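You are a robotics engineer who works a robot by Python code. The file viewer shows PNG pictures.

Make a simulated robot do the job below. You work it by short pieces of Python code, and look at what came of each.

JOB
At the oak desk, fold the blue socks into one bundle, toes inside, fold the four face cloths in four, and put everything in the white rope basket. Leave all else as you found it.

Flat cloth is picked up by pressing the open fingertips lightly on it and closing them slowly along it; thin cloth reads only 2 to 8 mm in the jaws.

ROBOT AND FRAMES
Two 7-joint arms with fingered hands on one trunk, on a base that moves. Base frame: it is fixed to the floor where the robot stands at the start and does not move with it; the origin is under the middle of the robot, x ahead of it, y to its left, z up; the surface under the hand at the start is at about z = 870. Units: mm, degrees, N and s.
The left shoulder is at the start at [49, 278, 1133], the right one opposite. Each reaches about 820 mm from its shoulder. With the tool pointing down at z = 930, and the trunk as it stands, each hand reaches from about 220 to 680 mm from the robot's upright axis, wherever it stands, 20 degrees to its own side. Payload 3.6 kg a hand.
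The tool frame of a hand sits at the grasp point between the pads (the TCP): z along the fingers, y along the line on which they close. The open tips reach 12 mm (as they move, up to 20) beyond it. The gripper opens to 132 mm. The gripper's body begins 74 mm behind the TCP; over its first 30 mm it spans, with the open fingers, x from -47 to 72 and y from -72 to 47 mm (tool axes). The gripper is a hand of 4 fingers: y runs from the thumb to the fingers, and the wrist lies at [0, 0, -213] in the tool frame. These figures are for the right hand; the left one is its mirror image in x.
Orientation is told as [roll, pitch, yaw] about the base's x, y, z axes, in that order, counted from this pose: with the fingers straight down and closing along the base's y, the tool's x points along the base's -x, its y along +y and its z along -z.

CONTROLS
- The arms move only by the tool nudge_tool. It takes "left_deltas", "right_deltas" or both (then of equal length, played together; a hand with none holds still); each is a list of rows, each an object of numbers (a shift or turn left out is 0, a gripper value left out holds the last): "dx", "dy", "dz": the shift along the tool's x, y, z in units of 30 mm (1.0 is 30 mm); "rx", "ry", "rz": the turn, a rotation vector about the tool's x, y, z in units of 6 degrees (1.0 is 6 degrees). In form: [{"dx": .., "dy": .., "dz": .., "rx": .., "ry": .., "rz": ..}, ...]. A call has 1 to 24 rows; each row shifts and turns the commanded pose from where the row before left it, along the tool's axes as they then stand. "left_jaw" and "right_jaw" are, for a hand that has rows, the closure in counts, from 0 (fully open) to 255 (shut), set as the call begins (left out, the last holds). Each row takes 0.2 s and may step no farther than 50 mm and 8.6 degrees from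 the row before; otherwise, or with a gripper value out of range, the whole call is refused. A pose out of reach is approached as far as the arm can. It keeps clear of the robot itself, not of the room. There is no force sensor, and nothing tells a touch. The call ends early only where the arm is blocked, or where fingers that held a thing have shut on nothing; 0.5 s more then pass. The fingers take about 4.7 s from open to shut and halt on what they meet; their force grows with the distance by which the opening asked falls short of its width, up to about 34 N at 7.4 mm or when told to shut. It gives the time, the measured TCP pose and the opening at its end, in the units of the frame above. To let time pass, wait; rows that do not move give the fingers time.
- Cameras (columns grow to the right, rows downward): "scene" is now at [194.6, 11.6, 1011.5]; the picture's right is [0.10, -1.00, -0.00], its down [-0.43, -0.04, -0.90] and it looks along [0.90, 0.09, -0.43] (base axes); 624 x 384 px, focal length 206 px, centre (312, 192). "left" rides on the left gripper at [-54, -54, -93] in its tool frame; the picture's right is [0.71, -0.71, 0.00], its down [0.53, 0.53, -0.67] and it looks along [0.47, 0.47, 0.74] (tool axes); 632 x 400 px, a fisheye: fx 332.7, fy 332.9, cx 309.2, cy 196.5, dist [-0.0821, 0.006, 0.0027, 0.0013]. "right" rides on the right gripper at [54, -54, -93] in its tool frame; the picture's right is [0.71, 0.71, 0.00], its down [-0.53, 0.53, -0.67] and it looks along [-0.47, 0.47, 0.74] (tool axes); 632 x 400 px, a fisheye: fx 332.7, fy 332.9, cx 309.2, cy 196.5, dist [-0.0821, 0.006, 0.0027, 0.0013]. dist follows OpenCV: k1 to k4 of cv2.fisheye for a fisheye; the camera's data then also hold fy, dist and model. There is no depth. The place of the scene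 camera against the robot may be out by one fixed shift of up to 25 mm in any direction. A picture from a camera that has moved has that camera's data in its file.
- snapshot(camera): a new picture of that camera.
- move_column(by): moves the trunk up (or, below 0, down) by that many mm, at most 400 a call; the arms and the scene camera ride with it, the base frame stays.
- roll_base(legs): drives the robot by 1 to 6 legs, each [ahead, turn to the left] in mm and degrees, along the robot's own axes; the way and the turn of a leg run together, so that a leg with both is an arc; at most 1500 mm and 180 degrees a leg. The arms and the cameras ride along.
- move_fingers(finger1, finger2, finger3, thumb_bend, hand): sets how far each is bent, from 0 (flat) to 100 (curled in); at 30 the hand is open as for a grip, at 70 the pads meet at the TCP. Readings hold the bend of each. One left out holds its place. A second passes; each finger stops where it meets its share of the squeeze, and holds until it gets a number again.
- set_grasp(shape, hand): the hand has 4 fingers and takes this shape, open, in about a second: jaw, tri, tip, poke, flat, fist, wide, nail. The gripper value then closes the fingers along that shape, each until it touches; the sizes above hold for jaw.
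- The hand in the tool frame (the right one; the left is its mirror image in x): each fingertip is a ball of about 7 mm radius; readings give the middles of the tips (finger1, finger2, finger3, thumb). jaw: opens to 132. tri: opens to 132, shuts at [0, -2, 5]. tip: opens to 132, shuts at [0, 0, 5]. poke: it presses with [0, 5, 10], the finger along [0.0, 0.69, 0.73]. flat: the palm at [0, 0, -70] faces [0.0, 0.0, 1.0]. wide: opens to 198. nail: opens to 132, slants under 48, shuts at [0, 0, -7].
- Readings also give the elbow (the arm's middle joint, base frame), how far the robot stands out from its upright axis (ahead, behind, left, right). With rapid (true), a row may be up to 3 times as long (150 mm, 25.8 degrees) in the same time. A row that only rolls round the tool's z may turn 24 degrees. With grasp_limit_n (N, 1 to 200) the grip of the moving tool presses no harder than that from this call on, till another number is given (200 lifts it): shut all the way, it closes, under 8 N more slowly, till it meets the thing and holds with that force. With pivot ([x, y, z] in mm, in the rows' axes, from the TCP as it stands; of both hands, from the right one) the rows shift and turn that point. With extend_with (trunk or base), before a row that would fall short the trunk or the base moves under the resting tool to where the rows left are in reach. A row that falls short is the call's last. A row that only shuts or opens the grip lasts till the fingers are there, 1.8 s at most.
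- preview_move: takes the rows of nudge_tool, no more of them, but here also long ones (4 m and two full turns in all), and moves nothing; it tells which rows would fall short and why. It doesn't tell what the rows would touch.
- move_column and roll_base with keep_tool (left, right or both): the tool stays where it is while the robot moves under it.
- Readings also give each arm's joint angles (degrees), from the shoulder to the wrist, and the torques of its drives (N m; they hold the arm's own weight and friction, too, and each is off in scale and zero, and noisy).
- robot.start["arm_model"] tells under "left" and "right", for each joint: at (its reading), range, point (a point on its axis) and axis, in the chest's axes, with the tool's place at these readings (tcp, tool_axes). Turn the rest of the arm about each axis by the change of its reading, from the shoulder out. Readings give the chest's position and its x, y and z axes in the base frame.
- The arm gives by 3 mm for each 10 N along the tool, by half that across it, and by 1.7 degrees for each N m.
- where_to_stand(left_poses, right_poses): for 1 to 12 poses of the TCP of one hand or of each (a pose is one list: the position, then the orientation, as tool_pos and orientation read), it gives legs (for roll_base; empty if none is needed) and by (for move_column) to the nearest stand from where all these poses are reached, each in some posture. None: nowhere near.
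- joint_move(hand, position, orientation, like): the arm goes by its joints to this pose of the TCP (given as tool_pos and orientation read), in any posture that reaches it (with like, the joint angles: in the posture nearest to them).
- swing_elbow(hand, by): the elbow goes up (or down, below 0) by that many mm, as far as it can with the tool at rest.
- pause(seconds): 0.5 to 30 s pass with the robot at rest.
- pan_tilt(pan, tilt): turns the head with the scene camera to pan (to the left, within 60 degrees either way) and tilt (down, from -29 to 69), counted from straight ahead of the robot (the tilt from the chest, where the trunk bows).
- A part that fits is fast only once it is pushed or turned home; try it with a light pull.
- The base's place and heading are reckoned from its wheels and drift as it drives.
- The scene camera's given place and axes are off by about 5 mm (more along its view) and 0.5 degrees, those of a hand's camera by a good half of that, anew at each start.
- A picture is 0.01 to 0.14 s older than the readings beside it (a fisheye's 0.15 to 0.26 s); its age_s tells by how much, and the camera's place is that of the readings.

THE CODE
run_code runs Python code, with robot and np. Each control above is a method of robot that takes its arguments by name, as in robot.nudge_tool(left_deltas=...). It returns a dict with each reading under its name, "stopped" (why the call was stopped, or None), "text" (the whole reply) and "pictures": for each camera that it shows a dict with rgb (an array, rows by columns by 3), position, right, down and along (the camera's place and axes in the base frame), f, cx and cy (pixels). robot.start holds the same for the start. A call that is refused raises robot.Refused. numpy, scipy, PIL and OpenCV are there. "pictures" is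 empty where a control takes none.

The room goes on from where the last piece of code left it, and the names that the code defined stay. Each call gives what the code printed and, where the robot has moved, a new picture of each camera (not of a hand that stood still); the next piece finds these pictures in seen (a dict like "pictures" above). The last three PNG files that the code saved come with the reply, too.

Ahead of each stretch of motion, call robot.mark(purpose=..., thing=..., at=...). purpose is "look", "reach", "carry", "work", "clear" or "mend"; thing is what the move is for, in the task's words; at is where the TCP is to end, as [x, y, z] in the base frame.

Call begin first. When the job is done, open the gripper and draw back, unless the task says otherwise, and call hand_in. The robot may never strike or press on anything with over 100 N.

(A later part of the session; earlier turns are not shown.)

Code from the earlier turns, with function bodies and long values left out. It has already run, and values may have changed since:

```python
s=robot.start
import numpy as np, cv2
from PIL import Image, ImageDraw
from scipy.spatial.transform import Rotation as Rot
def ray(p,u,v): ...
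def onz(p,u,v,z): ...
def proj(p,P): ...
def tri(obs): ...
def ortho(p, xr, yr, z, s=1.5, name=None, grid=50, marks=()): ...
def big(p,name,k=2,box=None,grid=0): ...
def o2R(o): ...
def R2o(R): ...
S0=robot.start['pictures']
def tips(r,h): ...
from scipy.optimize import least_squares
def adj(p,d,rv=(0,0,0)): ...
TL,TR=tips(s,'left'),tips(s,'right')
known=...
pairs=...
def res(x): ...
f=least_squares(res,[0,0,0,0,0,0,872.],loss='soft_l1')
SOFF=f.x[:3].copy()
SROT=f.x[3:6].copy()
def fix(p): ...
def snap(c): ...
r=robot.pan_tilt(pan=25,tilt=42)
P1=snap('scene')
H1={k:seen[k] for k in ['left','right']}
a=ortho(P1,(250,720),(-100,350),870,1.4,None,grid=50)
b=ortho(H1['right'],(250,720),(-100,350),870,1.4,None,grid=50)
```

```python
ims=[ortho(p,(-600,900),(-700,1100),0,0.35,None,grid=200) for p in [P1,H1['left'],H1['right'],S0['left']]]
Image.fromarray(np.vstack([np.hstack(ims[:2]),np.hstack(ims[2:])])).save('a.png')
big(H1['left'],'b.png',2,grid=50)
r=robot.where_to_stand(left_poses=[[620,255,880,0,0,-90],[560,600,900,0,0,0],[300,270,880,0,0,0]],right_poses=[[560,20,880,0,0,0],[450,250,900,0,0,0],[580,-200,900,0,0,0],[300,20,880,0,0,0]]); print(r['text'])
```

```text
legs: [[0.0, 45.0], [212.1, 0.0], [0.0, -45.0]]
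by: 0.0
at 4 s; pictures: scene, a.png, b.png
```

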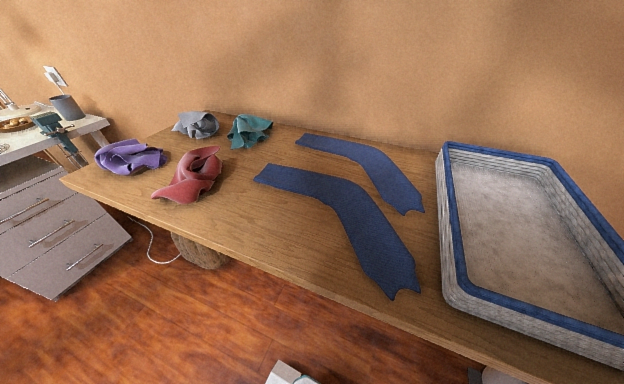

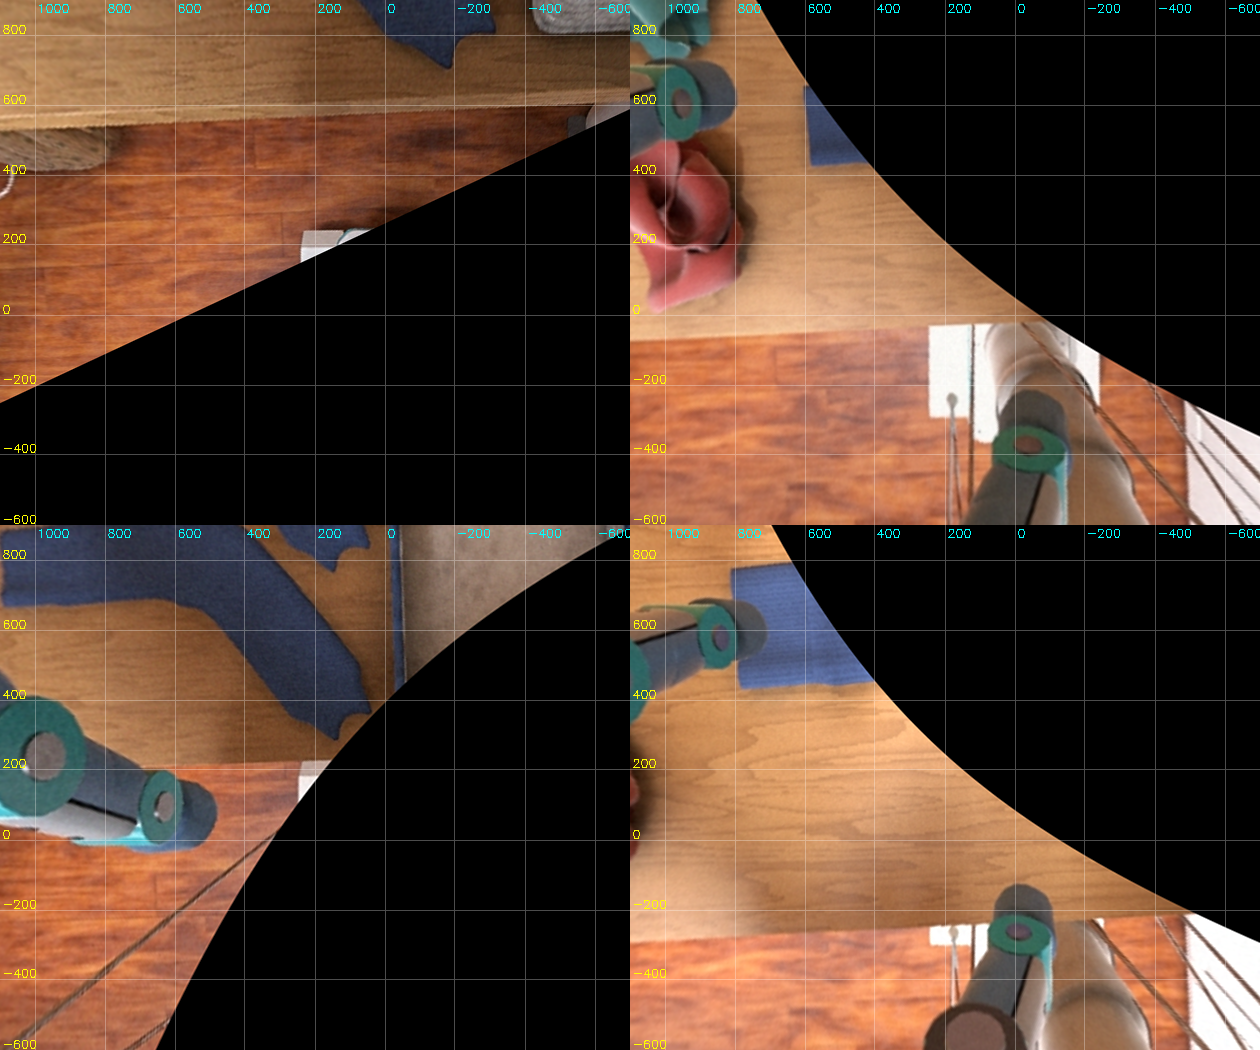

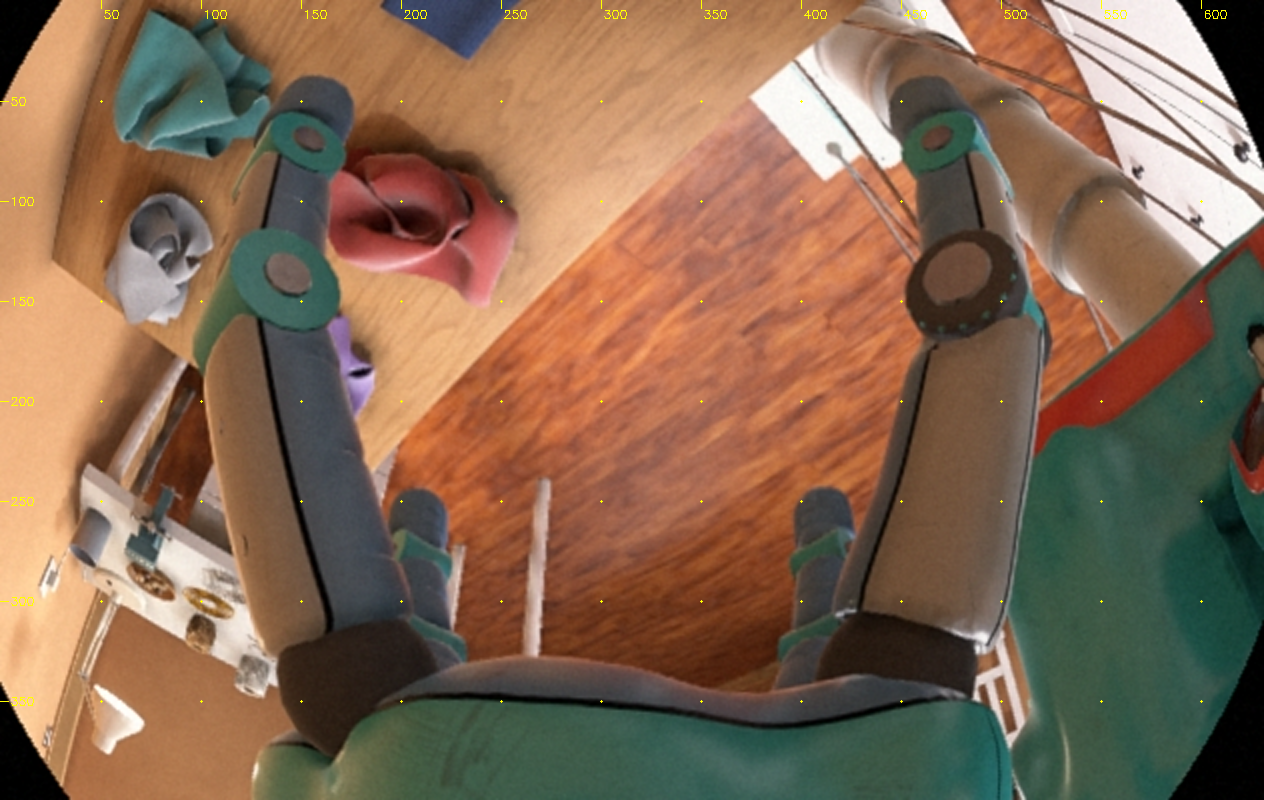

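```python
robot.mark(purpose='reach',thing='the blue socks (stand square to the work area)',at=[388,367,1200])
r=robot.roll_base(legs=[[0,77],[149,0],[0,-76]]); print(r['text'])
r=robot.pan_tilt(pan=0,tilt=48)
P2=snap('scene')
ortho(P2,(200,750),(-400,800),870,1.1,'b.png',grid=100)
```

```text
time: 12.7
left_tool_pos: [391.9, 373.9, 1201.5]
left_orientation: [0.5, 0.1, -0.2]
left_opening: 131.8
left_shape: jaw
left_bend: [30.0, 30.0, 30.0, 30.0]
left_fingertips: [[-72.8, 0.2, 5.0], [0.0, 73.5, 5.5], [72.5, 0.1, 5.1], [0.5, -73.8, 4.7]]
left_joint angles: [72.9, 60.1, -44.9, 122.7, -78.6, 108.2, -11.1]
left_joint torques: [10.94, 3.97, 4.87, -1.25, -0.17, -0.02, 0.03]
left_elbow: [312.0, 633.9, 1323.1]
right_tool_pos: [381.8, 96.5, 1208.2]
right_orientation: [-0.3, 0.5, -0.6]
right_opening: 131.8
right_shape: jaw
right_bend: [30.0, 30.0, 30.0, 30.0]
right_fingertips: [[72.6, -0.3, 4.5], [-0.6, 71.6, 5.5], [-71.9, 0.3, 5.2], [-0.9, -73.7, 4.9]]
right_joint angles: [88.9, 33.2, -56.7, 109.2, 99.5, -104.5, 5.6]
right_joint torques: [11.81, 2.69, 5.01, -1.28, -0.14, -0.03, 0.08]
right_elbow: [378.0, -181.9, 1347.0]
trunk travel left (down, up): [-577.0, 99.0]
robot x, y, heading: [33.0, 153.4, -0.4]
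stands out: [440.0, 260.0, 550.0, 390.0]
chest position: [33.6, 153.4, 1299.5]
chest axes: [[1.0, -0.0051, -0.0029], [0.0051, 1.0, 0.0], [0.0029, 0.0, 1.0]]
head pan, tilt: [25.0, 41.9]
at 14 s; pictures: scene, right, left, b.png
```

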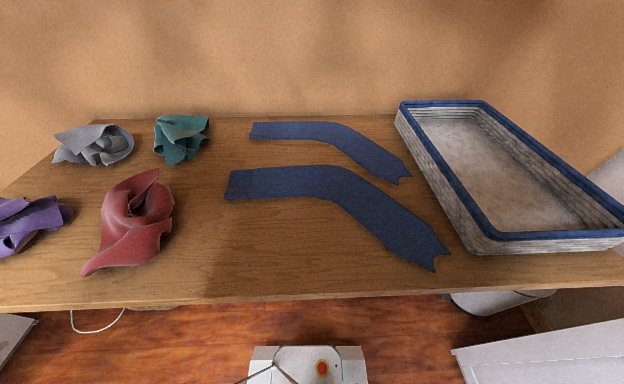

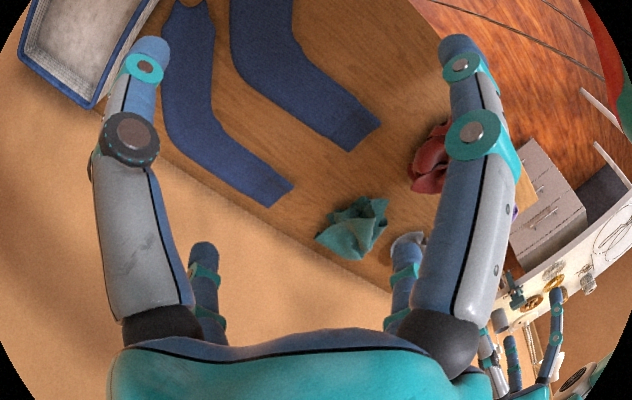

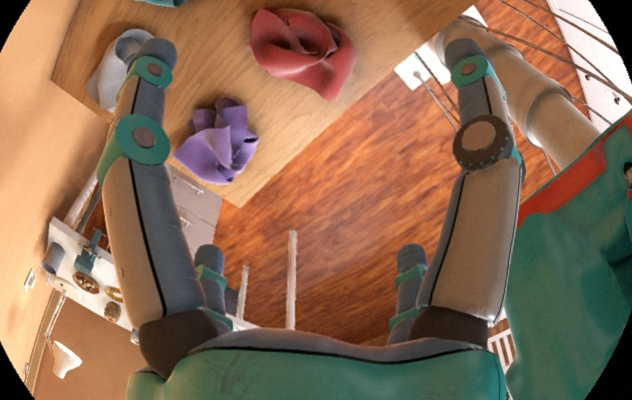

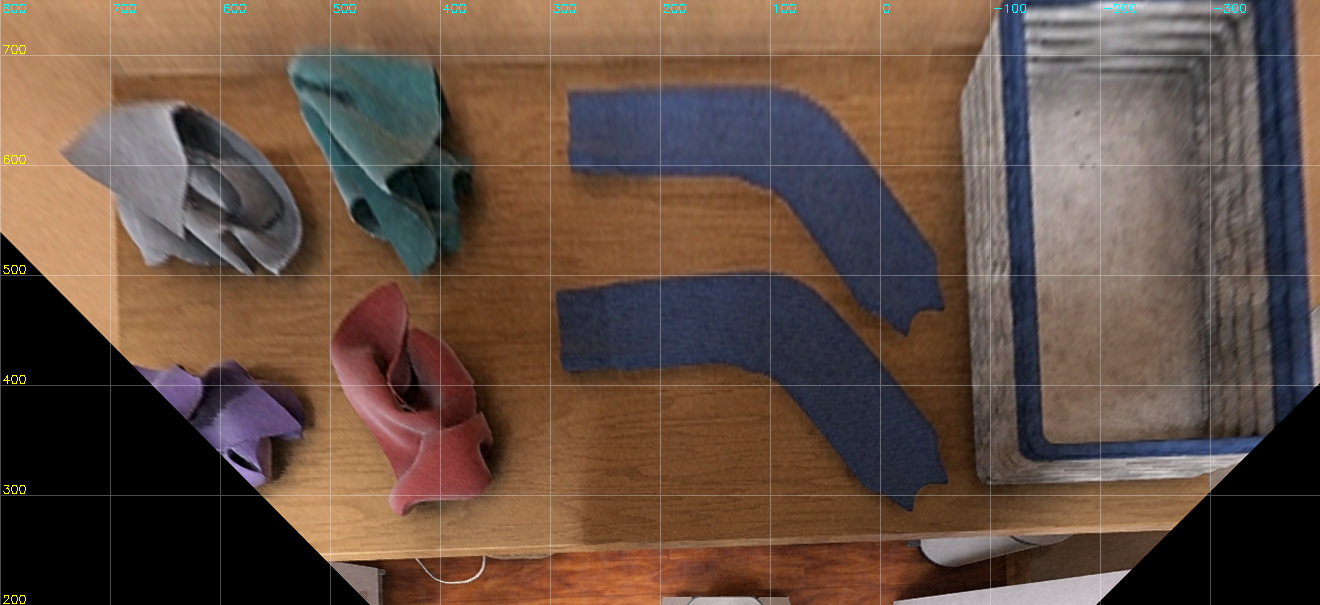

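```python
H2={k:seen[k] for k in ['left','right']}
robot.mark(purpose='reach',thing='the far blue sock',at=[620,255,900])
r=robot.set_grasp(shape='tip',hand='left'); r=robot.set_grasp(shape='tip',hand='right'); print(r['text'])
LAST=r
mot = r'''
from scipy.spatial.transform import Slerp
from scipy.interpolate import PchipInterpolator
CMD={}
def pose(h,r=None):
    r=r or LAST
    return np.array(r[h+'_tool_pos'],float),o2R(r[h+'_orientation'])
def sync(h=None):
    for k in ([h] if h else ['left','right']): CMD[k]=pose(k)
def asR(o):
    o=np.asarray(o,float)
    return o if o.shape==(3,3) else o2R(o)
def rows_from(h,poses):
    p,R=CMD[h]; out=[]
    for q,Q in poses:
        d=R.T@(q-p)/30; w=Rot.from_matrix(R.T@Q).as_rotvec(degrees=True)/6
        out.append(dict(dx=float(d[0]),dy=float(d[1]),dz=float(d[2]),rx=float(w[0]),ry=float(w[1]),rz=float(w[2])))
        p,R=q,Q
    return out
def curve(h,wps,ts=None):
    P=[CMD[h][0]]; Q=[CMD[h][1]]
    for w in wps:
        P.append(np.array(w[:3],float) if not isinstance(w,tuple) else np.array(w[0],float))
        if isinstance(w,tuple): Q.append(asR(w[1]))
        elif len(w)==6: Q.append(o2R(w[3:]))
        else: Q.append(Q[-1])
    return np.array(P),Q
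def plan(spec,v=35,w=7,n=None,ease=True):
    # spec: hand -> list of waypoints (equal number for both hands: they are passed together)
    C={h:curve(h,wp) for h,wp in spec.items()}
    m=len(next(iter(C.values()))[0])
    seg=np.zeros(m-1)
    for P,Q in C.values():
        for i in range(m-1):
            a=np.degrees(Rot.from_matrix(Q[i].T@Q[i+1]).magnitude())
            seg[i]=max(seg[i],np.linalg.norm(P[i+1]-P[i])/v,a/w,0.05)
    T=np.r_[0,np.cumsum(seg)]
    N=n or max(1,int(np.ceil(T[-1]*(1.2 if ease else 1))))
    while True:
        u=np.arange(1,N+1)/N
        if ease and N>3:
            sp=np.ones(N); sp[0]=sp[-1]=0.4
            if N>6: sp[1]=sp[-2]=0.75
            u=np.cumsum(sp)/sp.sum()
        t=np.minimum(u*T[-1],T[-1]); out={}; ok=True
        for h,(P,Q) in C.items():
            pp=PchipInterpolator(T,P)(t) if m>2 else P[0]+np.outer(t/T[-1],P[1]-P[0])
            qq=Slerp(T,Rot.from_matrix(np.array(Q)))(t).as_matrix()
            out[h]=list(zip(pp,qq))
            for r_ in rows_from(h,out[h]):
                if 30*np.linalg.norm([r_['dx'],r_['dy'],r_['dz']])>49 or 6*np.linalg.norm([r_['rx'],r_['ry'],r_['rz']])>8.5: ok=False
        if ok: return out
        N+=1
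def brief(r,hs=('left','right')):
    s='t=%.1f stopped=%s'%(r['time'],r['stopped'])
    for h in hs:
        s+='\n %s pos %s ori %s open %.1f | cmd-meas %s | q %s'%(h,np.array(r[h+'_tool_pos']),np.array(r[h+'_orientation']),r[h+'_opening'],CMD[h][0]-np.array(r[h+'_tool_pos']),np.array(r[h+'_joint angles']).round())
    print(s)
def play(pl,lj=None,rj=None,quiet=False,**kw):
    global LAST
    N=len(next(iter(pl.values()))); i=0
    nch=int(np.ceil(N/24)); sz=int(np.ceil(N/nch))
    while i<N:
        a=dict(kw)
        for h in pl: a[h+'_deltas']=rows_from(h,pl[h][i:i+sz])
        if lj is not None: a['left_jaw']=lj
        if rj is not None: a['right_jaw']=rj
        r=robot.nudge_tool(**a); LAST=r
        for h in pl: CMD[h]=pl[h][min(i+sz,N)-1]
        i+=sz
        bad=[h for h in pl if np.linalg.norm(CMD[h][0]-np.array(r[h+'_tool_pos']))>12]
        if r['stopped'] or bad:
            print('!!',r['text'][:600]); brief(r,pl.keys()); sync(); raise RuntimeError('stopped or short')
    if not quiet: brief(r,pl.keys())
    return r
def go(L=None,R=None,lj=None,rj=None,v=35,w=7,n=None,ease=True,quiet=False,**kw):
    spec={}
    if L is not None: spec['left']=L
    if R is not None: spec['right']=R
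    return play(plan(spec,v,w,n,ease),lj,rj,quiet,**kw)
def hold(hs,n=1,**kw):
    return play({h:[CMD[h]]*n for h in hs},**kw)
def prev(L=None,R=None,v=60,w=12):
    spec={}
    if L is not None: spec['left']=L
    if R is not None: spec['right']=R
    C={h:curve(h,wp) for h,wp in spec.items()}
    a={h+'_deltas':rows_from(h,list(zip(P[1:],Q[1:]))) for h,(P,Q) in C.items()}
    r=robot.preview_move(**a); print(r['text']); return r
def col(by,**kw):
    global LAST
    LAST=robot.move_column(by=by,**kw); sync(); print('column',LAST['trunk travel left (down, up)'],LAST['chest position'],LAST['stopped']); return LAST
def tips(r,h):
    R=o2R(r[h+'_orientation']); return np.array(r[h+'_tool_pos'])+np.array(r[h+'_fingertips'])@R.T
'''
open('mot.py','w').write(mot); exec(mot); sync()
prev(L=[[620,255,950,0,0,-90],[620,255,885,0,0,-90]])
prev(L=[[620,255,950,0,0,90],[620,255,885,0,0,90]])
prev(R=[[500,0,950,0,0,35],[500,0,885,0,0,35]])
a=ortho(P2,(250,720),(-100,350),871,1.4,None,grid=50)
b=ortho(H2['right'],(250,720),(-100,350),871,1.4,None,grid=50)
Image.fromarray(np.hstack([a,b])).save('a.png')
```

```text
time: 15.8
left_tool_pos: [392.6, 373.6, 1201.2]
left_orientation: [0.5, 0.1, -0.3]
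left_opening: 131.7
left_shape: tip
left_bend: [7.0, 30.0, 7.0, 30.0]
left_fingertips: [[-94.6, -0.7, -9.4], [0.0, 73.5, 5.5], [95.4, -1.0, -8.4], [0.5, -73.8, 4.7]]
left_joint angles: [72.9, 60.1, -44.9, 122.8, -78.6, 108.2, -11.1]
left_joint torques: [10.94, 4.29, 4.93, -1.2, -0.14, -0.01, 0.01]
left_elbow: [313.1, 634.1, 1323.0]
right_tool_pos: [382.1, 96.4, 1208.0]
right_orientation: [-0.2, 0.5, -0.6]
right_opening: 132.0
right_shape: tip
right_bend: [7.0, 30.0, 7.0, 24.0]
right_fingertips: [[94.1, -0.5, -7.0], [-0.6, 71.6, 5.5], [-94.7, 0.2, -7.4], [-0.9, -73.7, 4.9]]
right_joint angles: [88.9, 33.2, -56.7, 109.2, 99.5, -104.5, 5.6]
right_joint torques: [12.36, 2.95, 5.44, -1.05, -0.04, -0.07, 0.06]
right_elbow: [378.0, -181.9, 1347.0]
trunk travel left (down, up): [-577.0, 99.0]
robot x, y, heading: [33.0, 153.4, -0.4]
stands out: [460.0, 260.0, 550.0, 390.0]
chest position: [34.0, 153.4, 1299.5]
chest axes: [[1.0, -0.0057, -0.0033], [0.0057, 1.0, 0.0], [0.0033, 0.0, 1.0]]
head pan, tilt: [0.0, 48.0]
left hand would fall short: row 2 (row 2: the arm is stretched; short by 26.0 mm and 0.0 degrees; the last pose is in reach with the trunk moved by -50.0 mm; with extend_with the robot looks for a place from which the rows are in reach)
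left fingertips at the last pose, as now bent (base frame): [[619.0, 160.0, 896.0], [692.0, 255.0, 882.0], [619.0, 350.0, 895.0], [546.0, 255.0, 881.0]]
left hand would fall short: row 2 (row 2: the arm is stretched; short by 26.0 mm and 0.0 degrees; the last pose is in reach with the trunk moved by -50.0 mm; with extend_with the robot looks for a place from which the rows are in reach)
left fingertips at the last pose, as now bent (base frame): [[619.0, 350.0, 895.0], [546.0, 255.0, 881.0], [619.0, 160.0, 896.0], [692.0, 255.0, 882.0]]
every row is in reach
right fingertips at the last pose, as now bent (base frame): [[422.0, -54.0, 893.0], [458.0, 59.0, 881.0], [576.0, 54.0, 893.0], [541.0, -60.0, 882.0]]
at 16 s; pictures: scene, a.png
```

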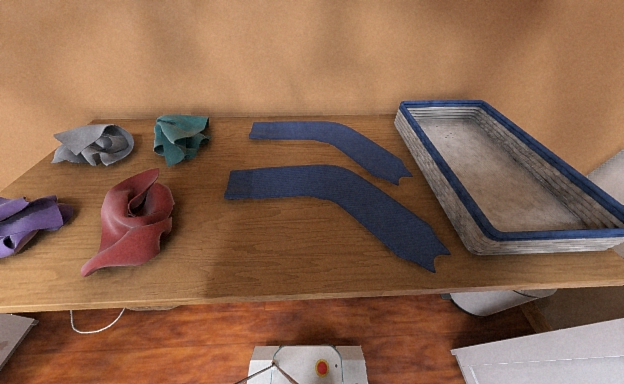

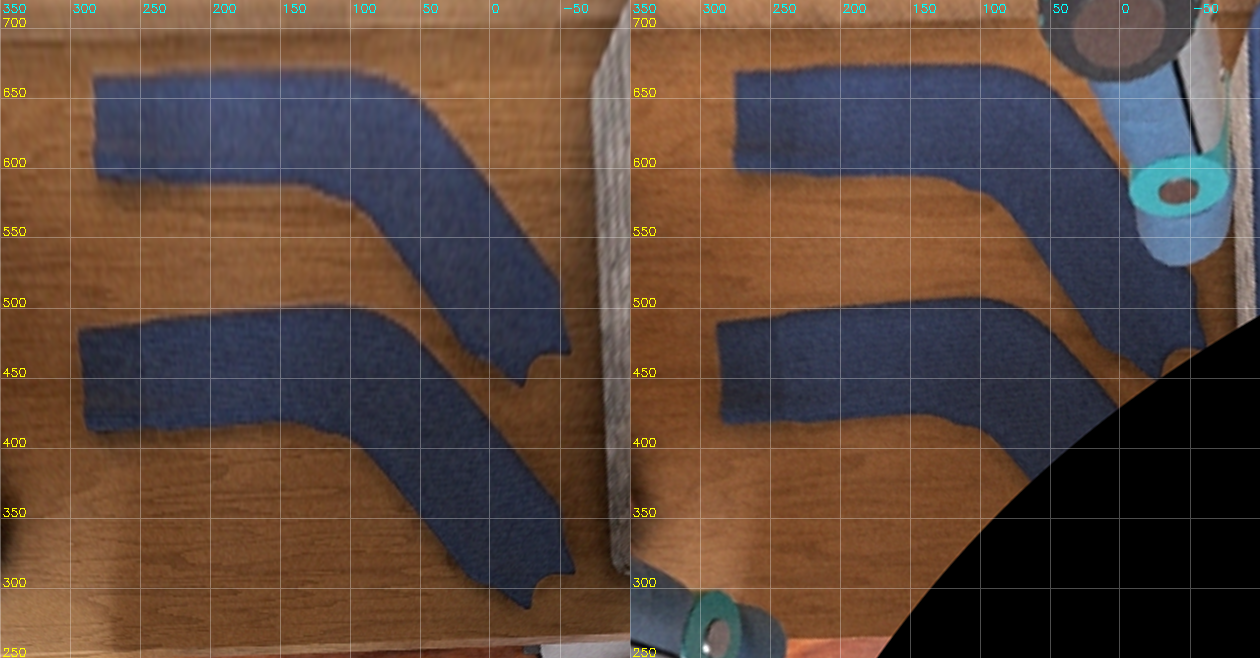

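```python
print(tri([(S0['right'],386,36),(H1['right'],356,5.5)]))
print(tri([(S0['right'],254,155),(H1['right'],272.5,83)]))
print(tri([(S0['right'],212,150),(H1['right'],243.5,79.5)]))
print(tri([(S0['right'],346,319),(H1['right'],339.5,238.5)]))
print(tri([(S0['left'],190,78),(H1['right'],418,191)]))
print(tri([(S0['left'],123,38),(H1['right'],389,213)]))
print(tri([(S0['left'],190,78),(H1['left'],234,29.5)]))
print(tri([(S0['left'],123,38),(H1['left'],189.5,3)]))
# wall foot and basket
print([onz(P2,u,v,869) for u,v in [(220,117),(300,116),(380,115)]])
big(P2,'a.png',4,box=(380,80,624,280),grid=20)
big(P1,'b.png',4,box=(400,120,624,380),grid=20)
big(H2['right'],'c.png',3,box=(0,0,420,300),grid=20)
```

```text
(array([293.2, -26. , 869.6]), [0.8, 0.8])
(array([451.7, -24.3, 870.6]), [0.4, 0.4])
(array([474.4, -57.8, 871.1]), [0.2, 0.2])
(array([602. , 280.1, 868.9]), [0.1, 0.1])
(array([421.6, 306.4, 854.1]), [3.6, 3.6])
(array([505.8, 329.1, 832.4]), [1.0, 1.0])
(array([418.3, 305.9, 859.8]), [0.3, 0.3])
(array([494.8, 312.9, 861.5]), [0.7, 0.7])
[array([692.5, 376.1, 869. ]), array([697.9, 165.7, 869. ]), array([703.3, -48.2, 869. ])]
at 16 s; pictures: a.png, b.png, c.png
```

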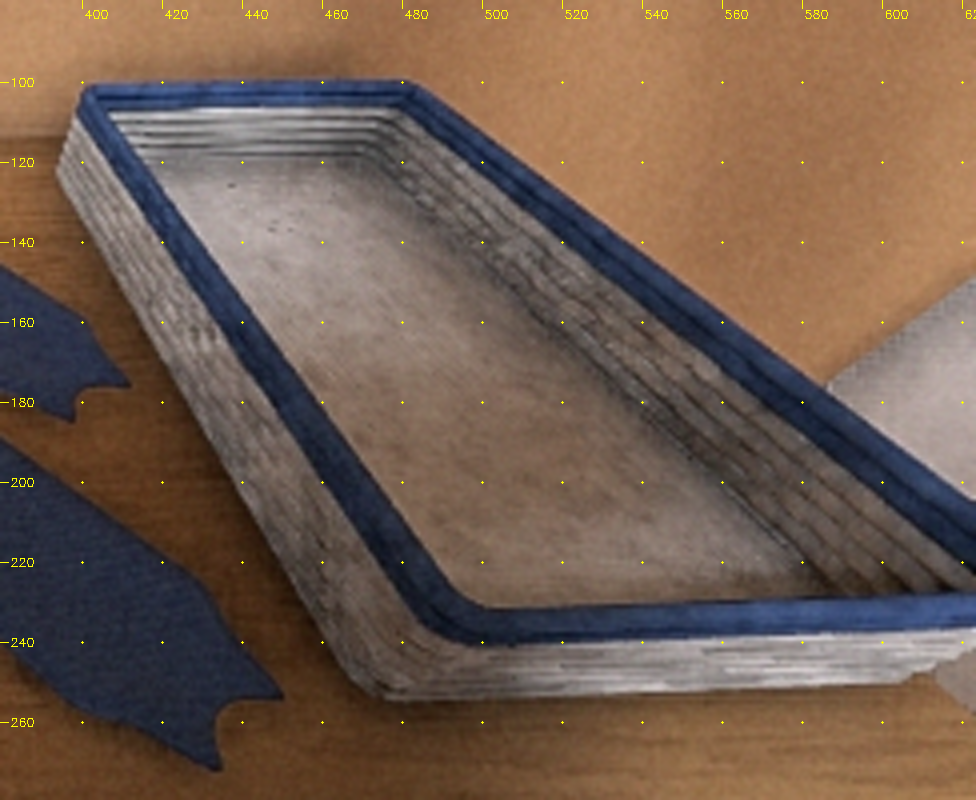

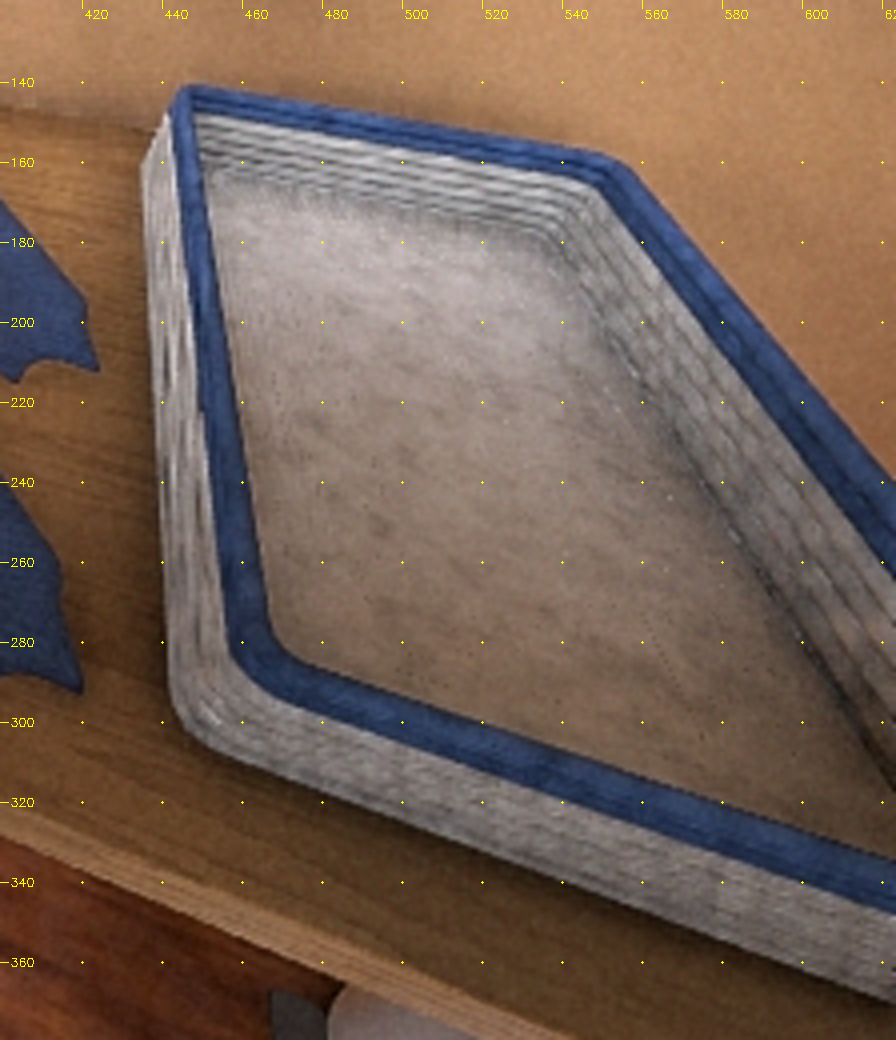

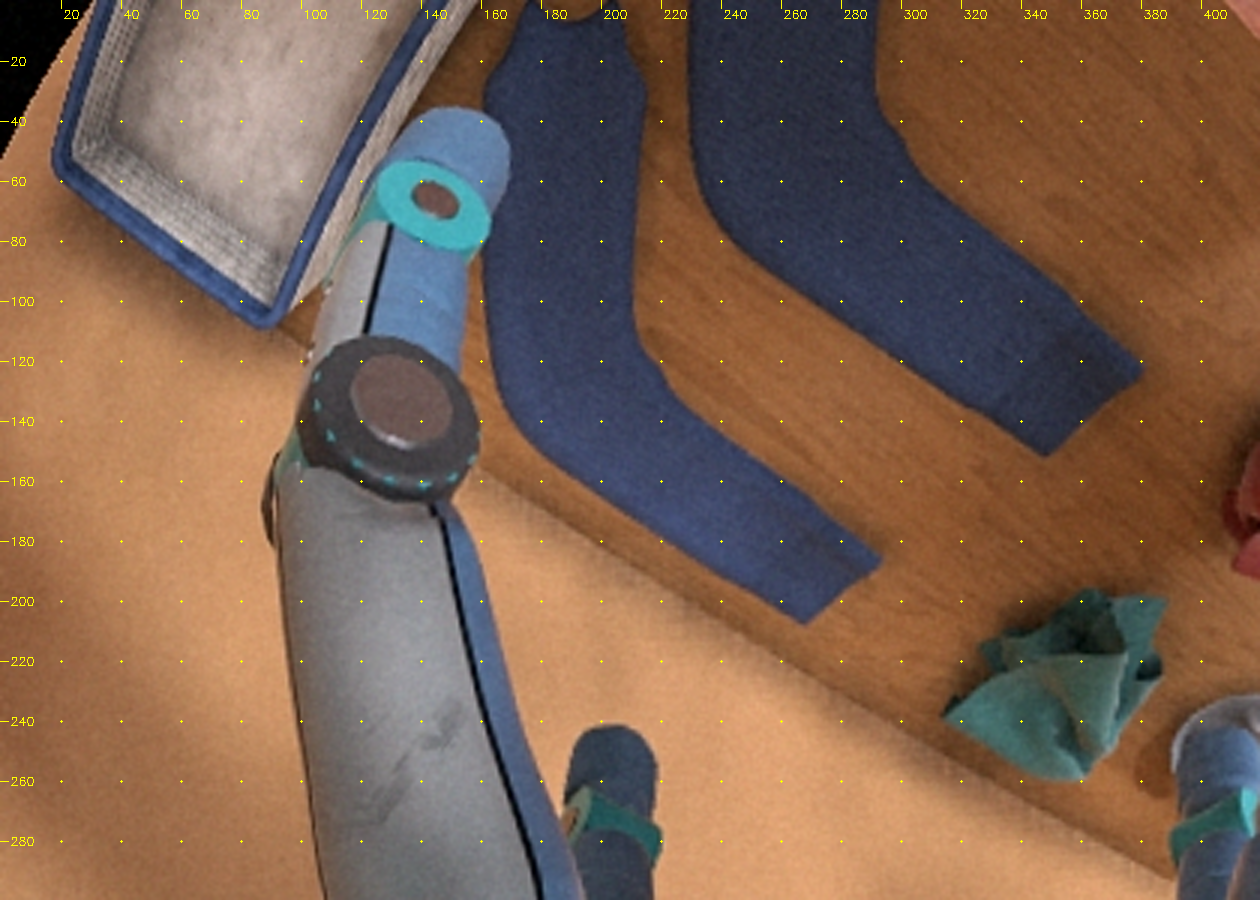

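```python
print('basket rim', tri([(P2,401,101),(P1,445,141)]), tri([(P2,483,101),(P1,552,158)]), tri([(P2,494,235),(P1,465,288)]))
robot.mark(purpose='reach',thing='the far blue sock',at=[622,243,925])
col(-70)
prev(L=[[560,270,1020,0,0,-70],[622,243,925,0,0,-90],[622,243,880,0,0,-90]],R=[[480,20,1020,0,0,20],[515,-3,925,0,0,28],[515,-3,880,0,0,28]])
r=go(L=[[560,270,1020,0,0,-70],[615,243,935,0,0,-90]],R=[[480,20,1020,0,0,20],[515,-3,935,0,0,28]],lj=160,rj=160)
print(r['left_fingertips'],r['right_fingertips'],r['left_bend'])
```

```text
basket rim (array([636.5, -62.6, 937.9]), [0.2, 0.2]) (array([ 627.8, -236.6,  945.1]), [2.9, 2.9]) (array([310.4, -86. , 924.1]), [0.4, 0.4])
column [-507.0, 169.0] [34.9, 153.4, 1229.4] None
every row is in reach
left fingertips at the last pose, as now bent (base frame): [[622.0, 148.0, 890.0], [695.0, 243.0, 875.0], [622.0, 338.0, 889.0], [549.0, 243.0, 875.0]]
right fingertips at the last pose, as now bent (base frame): [[430.0, -48.0, 890.0], [480.0, 60.0, 876.0], [599.0, 42.0, 890.0], [549.0, -68.0, 876.0]]
t=21.7 stopped=None
 left pos [614.6 242.7 935.5] ori [  0.   0. -90.] open 49.6 | cmd-meas [ 0.4  0.3 -0.5] | q [  80.   17.  -73.   44.  -97.   82. -137.]
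 right pos [514.6  -2.8 936.2] ori [ 0.   0.  28.1] open 48.6 | cmd-meas [ 0.4 -0.2 -1.2] | q [ 72.  40. -73.  89.  80. -84. -56.]
[[-95.9, 0.0, -8.4], [0.4, 31.0, 5.1], [92.4, -0.5, -5.7], [0.2, -31.1, 5.5]] [[92.4, -0.2, -7.2], [-0.3, 31.0, 4.9], [-92.4, -0.2, -7.3], [0.1, -31.0, 5.5]] [5.0, 55.0, 9.0, 55.0]
at 22 s; pictures: scene, right, left
```

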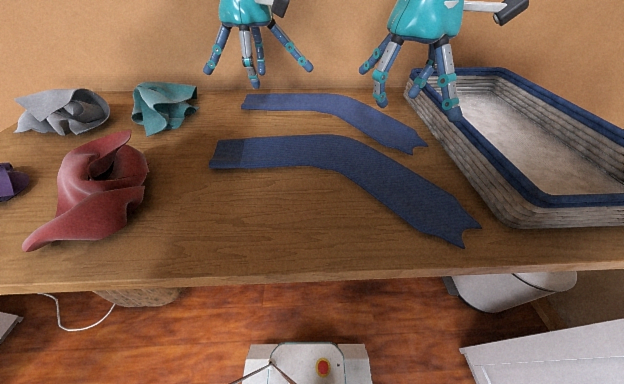

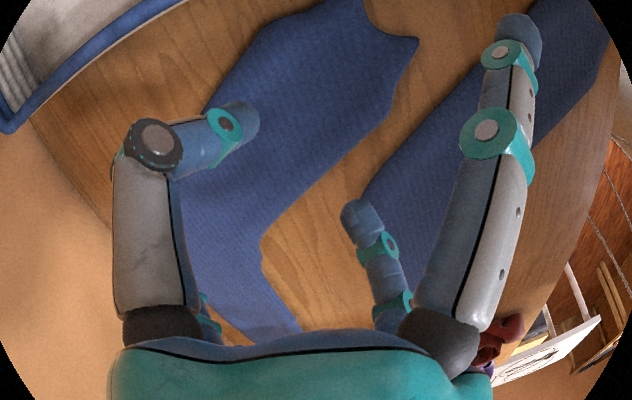

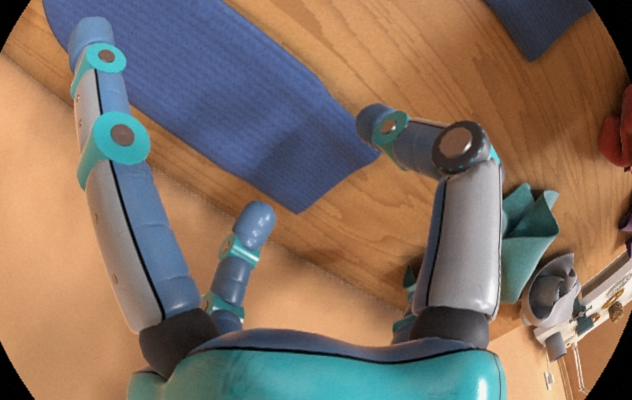

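```python
H3={k:seen[k] for k in ['left','right']}; P3=fix(seen['scene'])
mk=list(tips(LAST,'left'))+list(tips(LAST,'right'))
a=ortho(H3['left'],(400,730),(100,400),870,1.8,None,grid=50,marks=mk)
b=ortho(H3['right'],(400,730),(-150,150),870,1.8,None,grid=50,marks=mk)
Image.fromarray(np.hstack([a,b])).save('a.png')
im=big(P3,None,3,box=(180,0,560,200))
for m in mk:
    u,v=proj(P3,m); cv2.circle(im,(int((u-180+.5)*3),int((v+.5)*3)),3,(255,0,0),-1)
Image.fromarray(im).save('b.png')
print(tri([(H3['left'],297,214),(P3,245.5,93.5)]),tri([(H3['left'],380,155),(P3,240,109)]), tri([(H3['right'],419,38),(P3,412,154)]))
print(tri([(H3['left'],533,62),(P3,219,140)]))
print(LAST['left_joint torques'],LAST['right_joint torques'])
```

```text
(array([681.2, 293.3, 865.4]), [2.7, 2.7]) (array([610.3, 292.4, 864.4]), [4.8, 4.8]) (array([449.8, -25.3, 868. ]), [0.5, 0.5])
(array([493.5, 302.2, 867.1]), [5.0, 5.0])
[16.25, 4.13, 3.93, -0.29, -0.08, 0.02, 0.0] [13.71, 3.76, 5.48, -0.16, -0.02, -0.15, 0.03]
at 22 s; pictures: a.png, b.png
```

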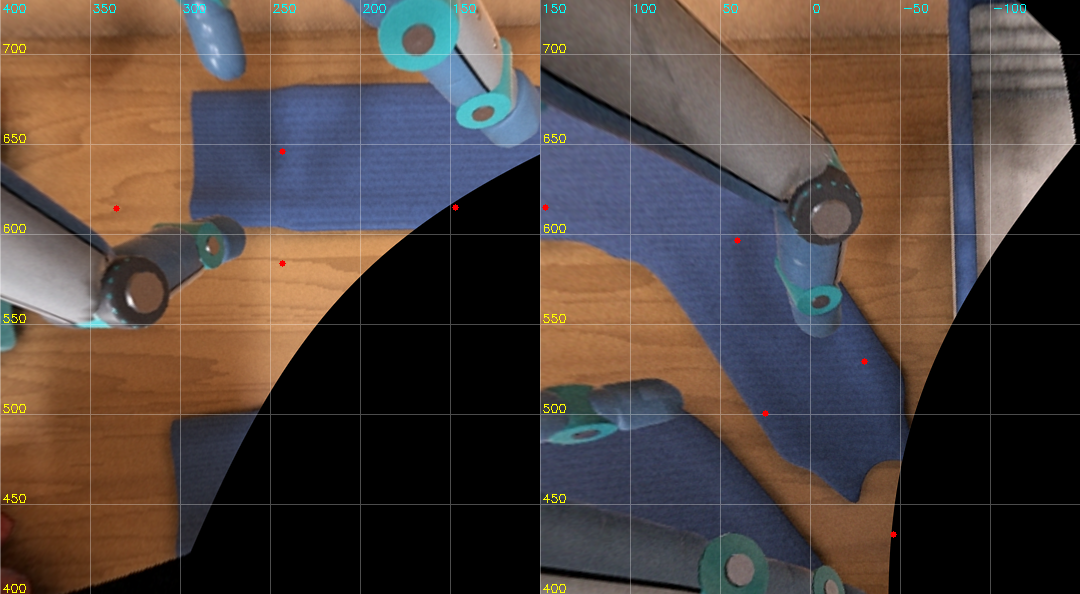

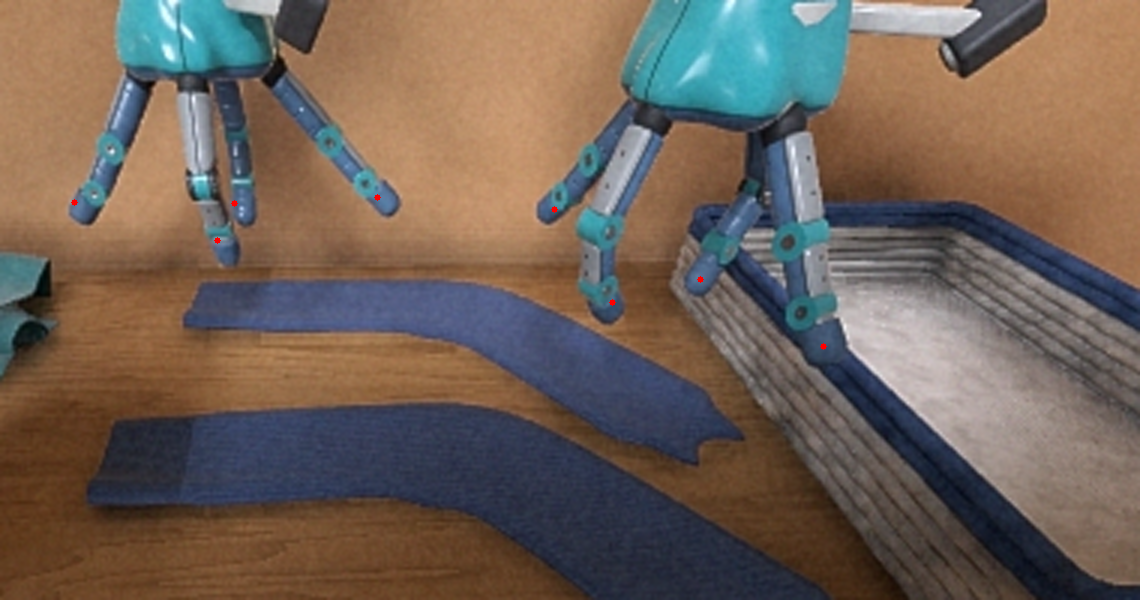

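```python
def st(r,hs=('left','right')):
    for h in hs:
        t=np.array(r[h+'_fingertips'])
        print(' ',h,'cmd z %.1f meas %s ori %s open %.1f'%(CMD[h][0][2],np.array(r[h+'_tool_pos']),np.array(r[h+'_orientation']),r[h+'_opening']),'tips',t[1],t[3],'tq',np.round(r[h+'_joint torques'],2).tolist())
robot.mark(purpose='reach',thing='the far blue sock',at=[632,255,886])
r=go(L=[[632,255,894,0,0,-90]],R=[[516,-1,890,0,0,28]],lj=175,rj=175,v=15,quiet=True); st(r)
for k in range(1,4):
    r=go(L=[[632,255,894-2.5*k]],R=[[516,-1,890-2.5*k]],quiet=True); st(r)
```

```text
left cmd z 894.0 meas [631.6 255.2 894.9] ori [  0.    0.  -90.1] open 40.0 tips [-0.3 27.1  4.7] [  0.6 -26.7   5.2] tq [15.6, 4.14, 2.44, 0.04, -0.19, 0.0, 0.07]
  right cmd z 890.0 meas [515.7  -0.7 890.7] ori [ 0.   0.1 28.1] open 40.6 tips [-0.2 27.3  6.1] [  0.1 -27.3   5.1] tq [13.25, 3.36, 5.29, 0.59, -0.11, -0.01, 0.07]
  left cmd z 891.5 meas [631.8 254.3 892. ] ori [  0.   0. -90.] open 40.2 tips [-0.3 27.1  4.7] [  0.6 -26.7   5.2] tq [16.38, 3.67, 2.71, -0.33, -0.12, 0.03, -0.03]
  right cmd z 887.5 meas [515.3  -0.9 888. ] ori [ 0.   0.1 28.1] open 40.6 tips [-0.2 27.3  6.1] [  0.1 -27.3   5.1] tq [13.45, 3.43, 5.32, 0.32, -0.11, -0.02, 0.03]
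  left cmd z 889.0 meas [632.1 254.8 889.3] ori [  0.   0. -90.] open 40.2 tips [-0.3 27.1  4.7] [  0.6 -26.7   5.2] tq [16.19, 3.53, 2.55, -0.14, -0.14, 0.02, 0.04]
  right cmd z 885.0 meas [515.4  -1.1 885.6] ori [ 0.   0.1 28.1] open 40.6 tips [-0.2 27.3  6.1] [  0.1 -27.3   5.1] tq [13.69, 3.3, 5.36, 0.36, -0.06, -0.06, 0.09]
  left cmd z 886.5 meas [632.  254.7 887.6] ori [  0.   0. -90.] open 40.2 tips [-0.3 27.1  4.7] [  0.6 -26.7   5.2] tq [15.88, 3.49, 2.53, -0.21, -0.11, 0.01, 0.01]
  right cmd z 882.5 meas [516.   -0.7 882.9] ori [ 0.   0.1 28.1] open 40.6 tips [-0.2 27.3  6.1] [  0.1 -27.3   5.1] tq [13.22, 3.11, 5.08, 0.33, -0.11, -0.04, 0.01]
at 25 s; pictures: scene, right, left
```

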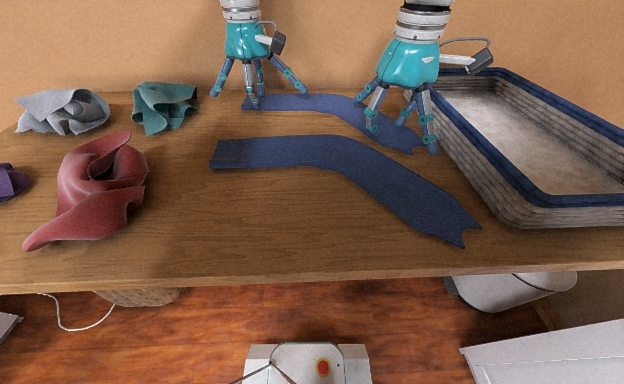

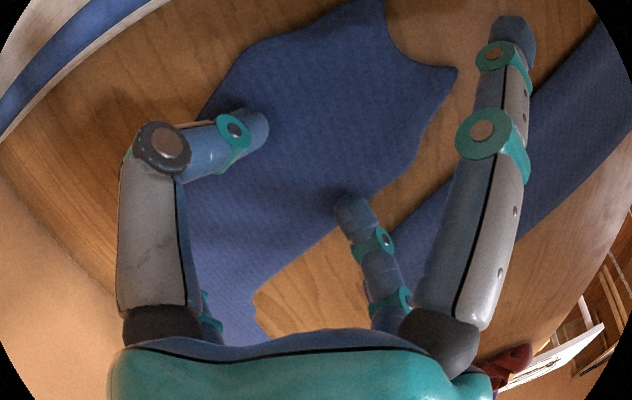

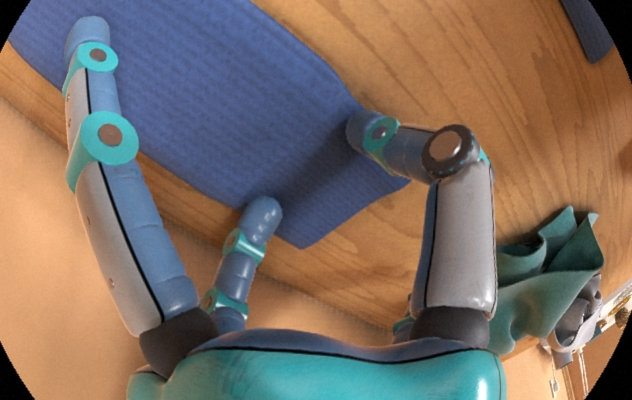

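```python
H4={k:seen[k] for k in ['left','right']}
def planez(p,q,xr,yr,zs,maskfn=None,s=1.5):
    out=[]
    for z in zs:
        a=ortho(p,xr,yr,z,s,None,0).astype(float); b=ortho(q,xr,yr,z,s,None,0).astype(float)
        f=lambda im:(im[...,2]-im[...,0])/(im.sum(-1)+30)
        A,B=f(a),f(b); A=(A-A.mean())/A.std(); B=(B-B.mean())/B.std()
        out.append((A*B).mean())
    return np.array(out)
print(tri([(H3['right'],419,38),(H4['right'],457.5,68.5)]))
print(tri([(H3['left'],297,214),(H4['left'],302,248.5)]))
print(tri([(H3['left'],533,62),(H4['left'],594,63)]))
zs=np.arange(860,884,1.)
c=planez(H3['right'],H4['right'],(440,490),(-65,10),zs); print(zs[c.argmax()],c.max())
c=planez(H3['left'],H4['left'],(625,690),(275,310),zs); print(zs[c.argmax()],c.max())
big(H4['left'],'a.png',4,box=(200,60,460,280),grid=20)
big(H4['right'],'b.png',4,box=(200,40,480,300),grid=20)
```

```text
(array([447.4, -20.7, 856.3]), [0.6, 0.6])
(array([684.7, 299.2, 861.7]), [0.3, 0.3])
(array([492.6, 306.9, 868.4]), [0.5, 0.5])
860.0 0.8546443720251417
867.0 0.9866743197952372
at 25 s; pictures: a.png, b.png
```

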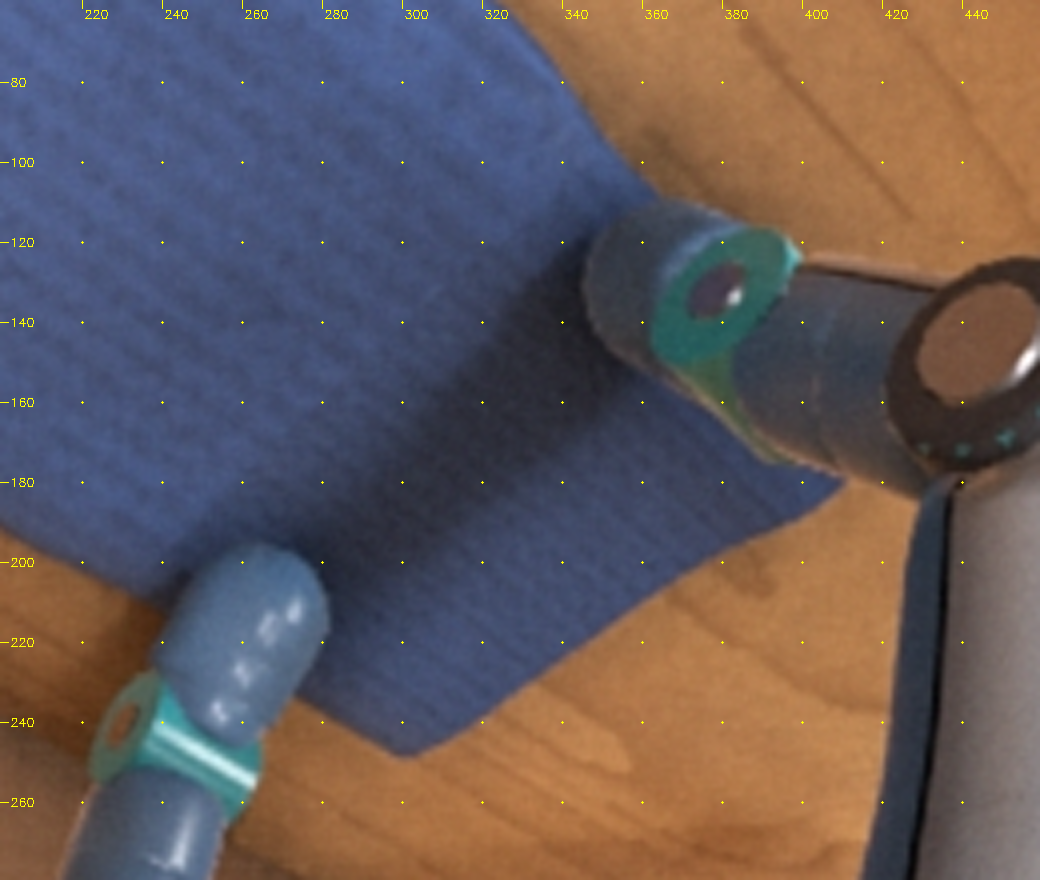

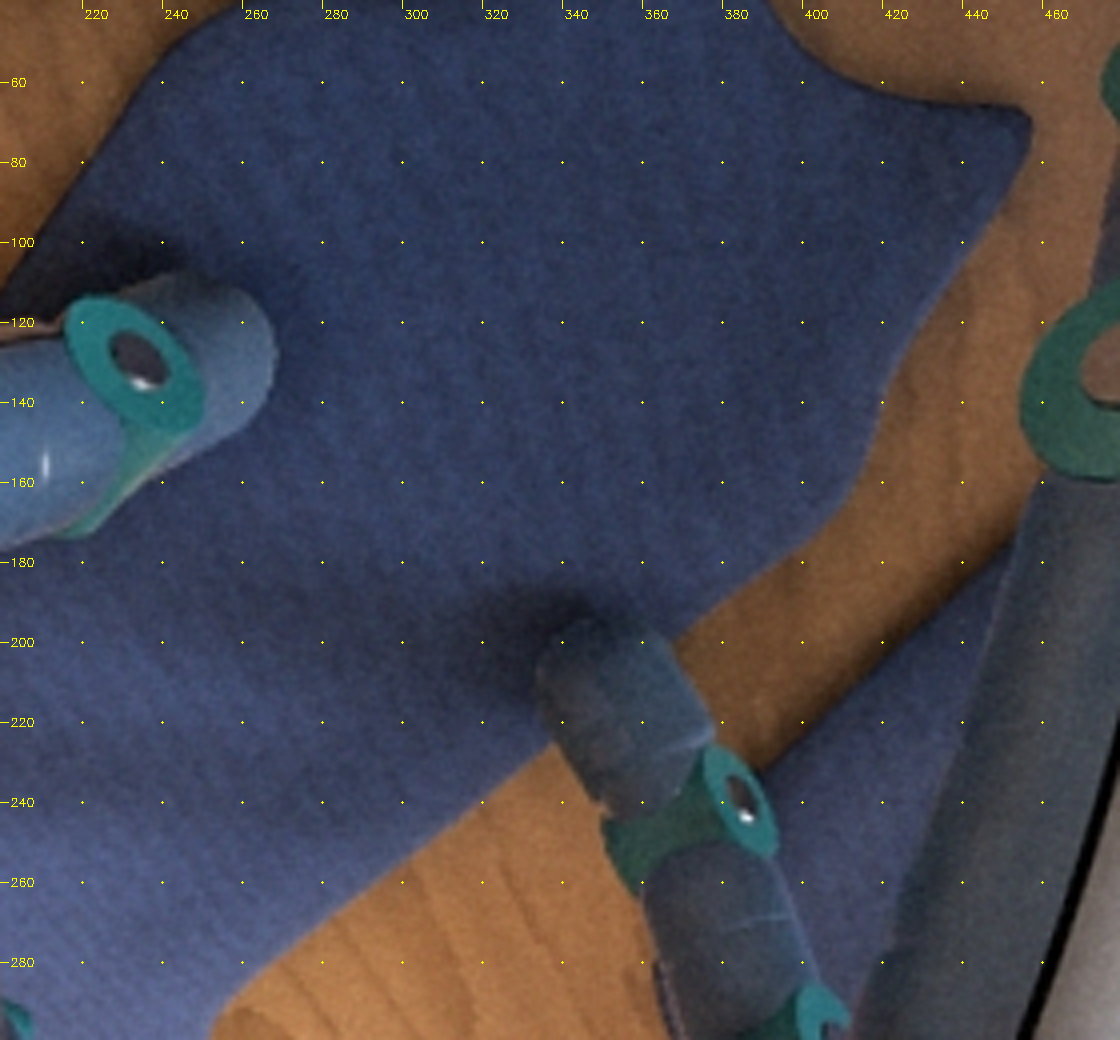

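```python
zl,zr=886.5,882.5; tl=tr=False
for k in range(5):
    if not tl: zl-=2
    if not tr: zr-=2
    r=go(L=[[632,255,zl]],R=[[516,-1,zr]],quiet=True); st(r)
    tl=tl or r['left_tool_pos'][2]-zl>1.9 or r['left_joint torques'][0]<13.5 or min(r['left_fingertips'][1][2],r['left_fingertips'][3][2])<3.6
    tr=tr or r['right_tool_pos'][2]-zr>1.9 or r['right_joint torques'][0]<11.2 or min(r['right_fingertips'][1][2],r['right_fingertips'][3][2])<3.8
    if tl and tr: break
print(zl,zr,tl,tr)
```

```text
left cmd z 884.5 meas [632.1 254.7 885.4] ori [  0.   0. -90.] open 40.2 tips [-0.3 27.1  4.7] [  0.6 -26.7   5.2] tq [15.48, 3.37, 2.22, -0.37, -0.05, -0.04, -0.04]
  right cmd z 880.5 meas [516.   -0.8 881.8] ori [ 0.   0.  28.1] open 40.8 tips [-0.2 27.3  6.1] [  0.1 -27.3   5.1] tq [13.14, 3.05, 5.07, 0.5, -0.04, -0.13, 0.05]
  left cmd z 882.5 meas [632.2 254.9 884.4] ori [  0.1   0.  -90.1] open 40.4 tips [-0.3 27.1  4.7] [  0.6 -26.7   5.2] tq [15.01, 3.18, 1.96, -0.41, -0.16, 0.08, 0.03]
  right cmd z 878.5 meas [515.8  -0.5 881. ] ori [ 0.   0.  28.1] open 42.6 tips [-0.2 27.3  6.1] [  0.1 -27.3   5.1] tq [12.07, 3.13, 4.12, 0.12, -0.12, -0.07, 0.06]
  left cmd z 880.5 meas [632.5 254.7 883.9] ori [  0.2   0.  -90. ] open 40.9 tips [-0.3 27.1  4.7] [  0.6 -26.7   5.2] tq [13.74, 2.6, 1.92, -0.47, 0.05, 0.03, -0.02]
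  right cmd z 878.5 meas [515.7  -0.6 881.2] ori [ 0.  -0.1 28.1] open 42.4 tips [-0.2 27.3  6.1] [  0.1 -27.3   5.1] tq [11.68, 2.76, 4.12, -0.25, -0.03, -0.05, 0.01]
880.5 878.5 True True
at 27 s; pictures: scene, left
```

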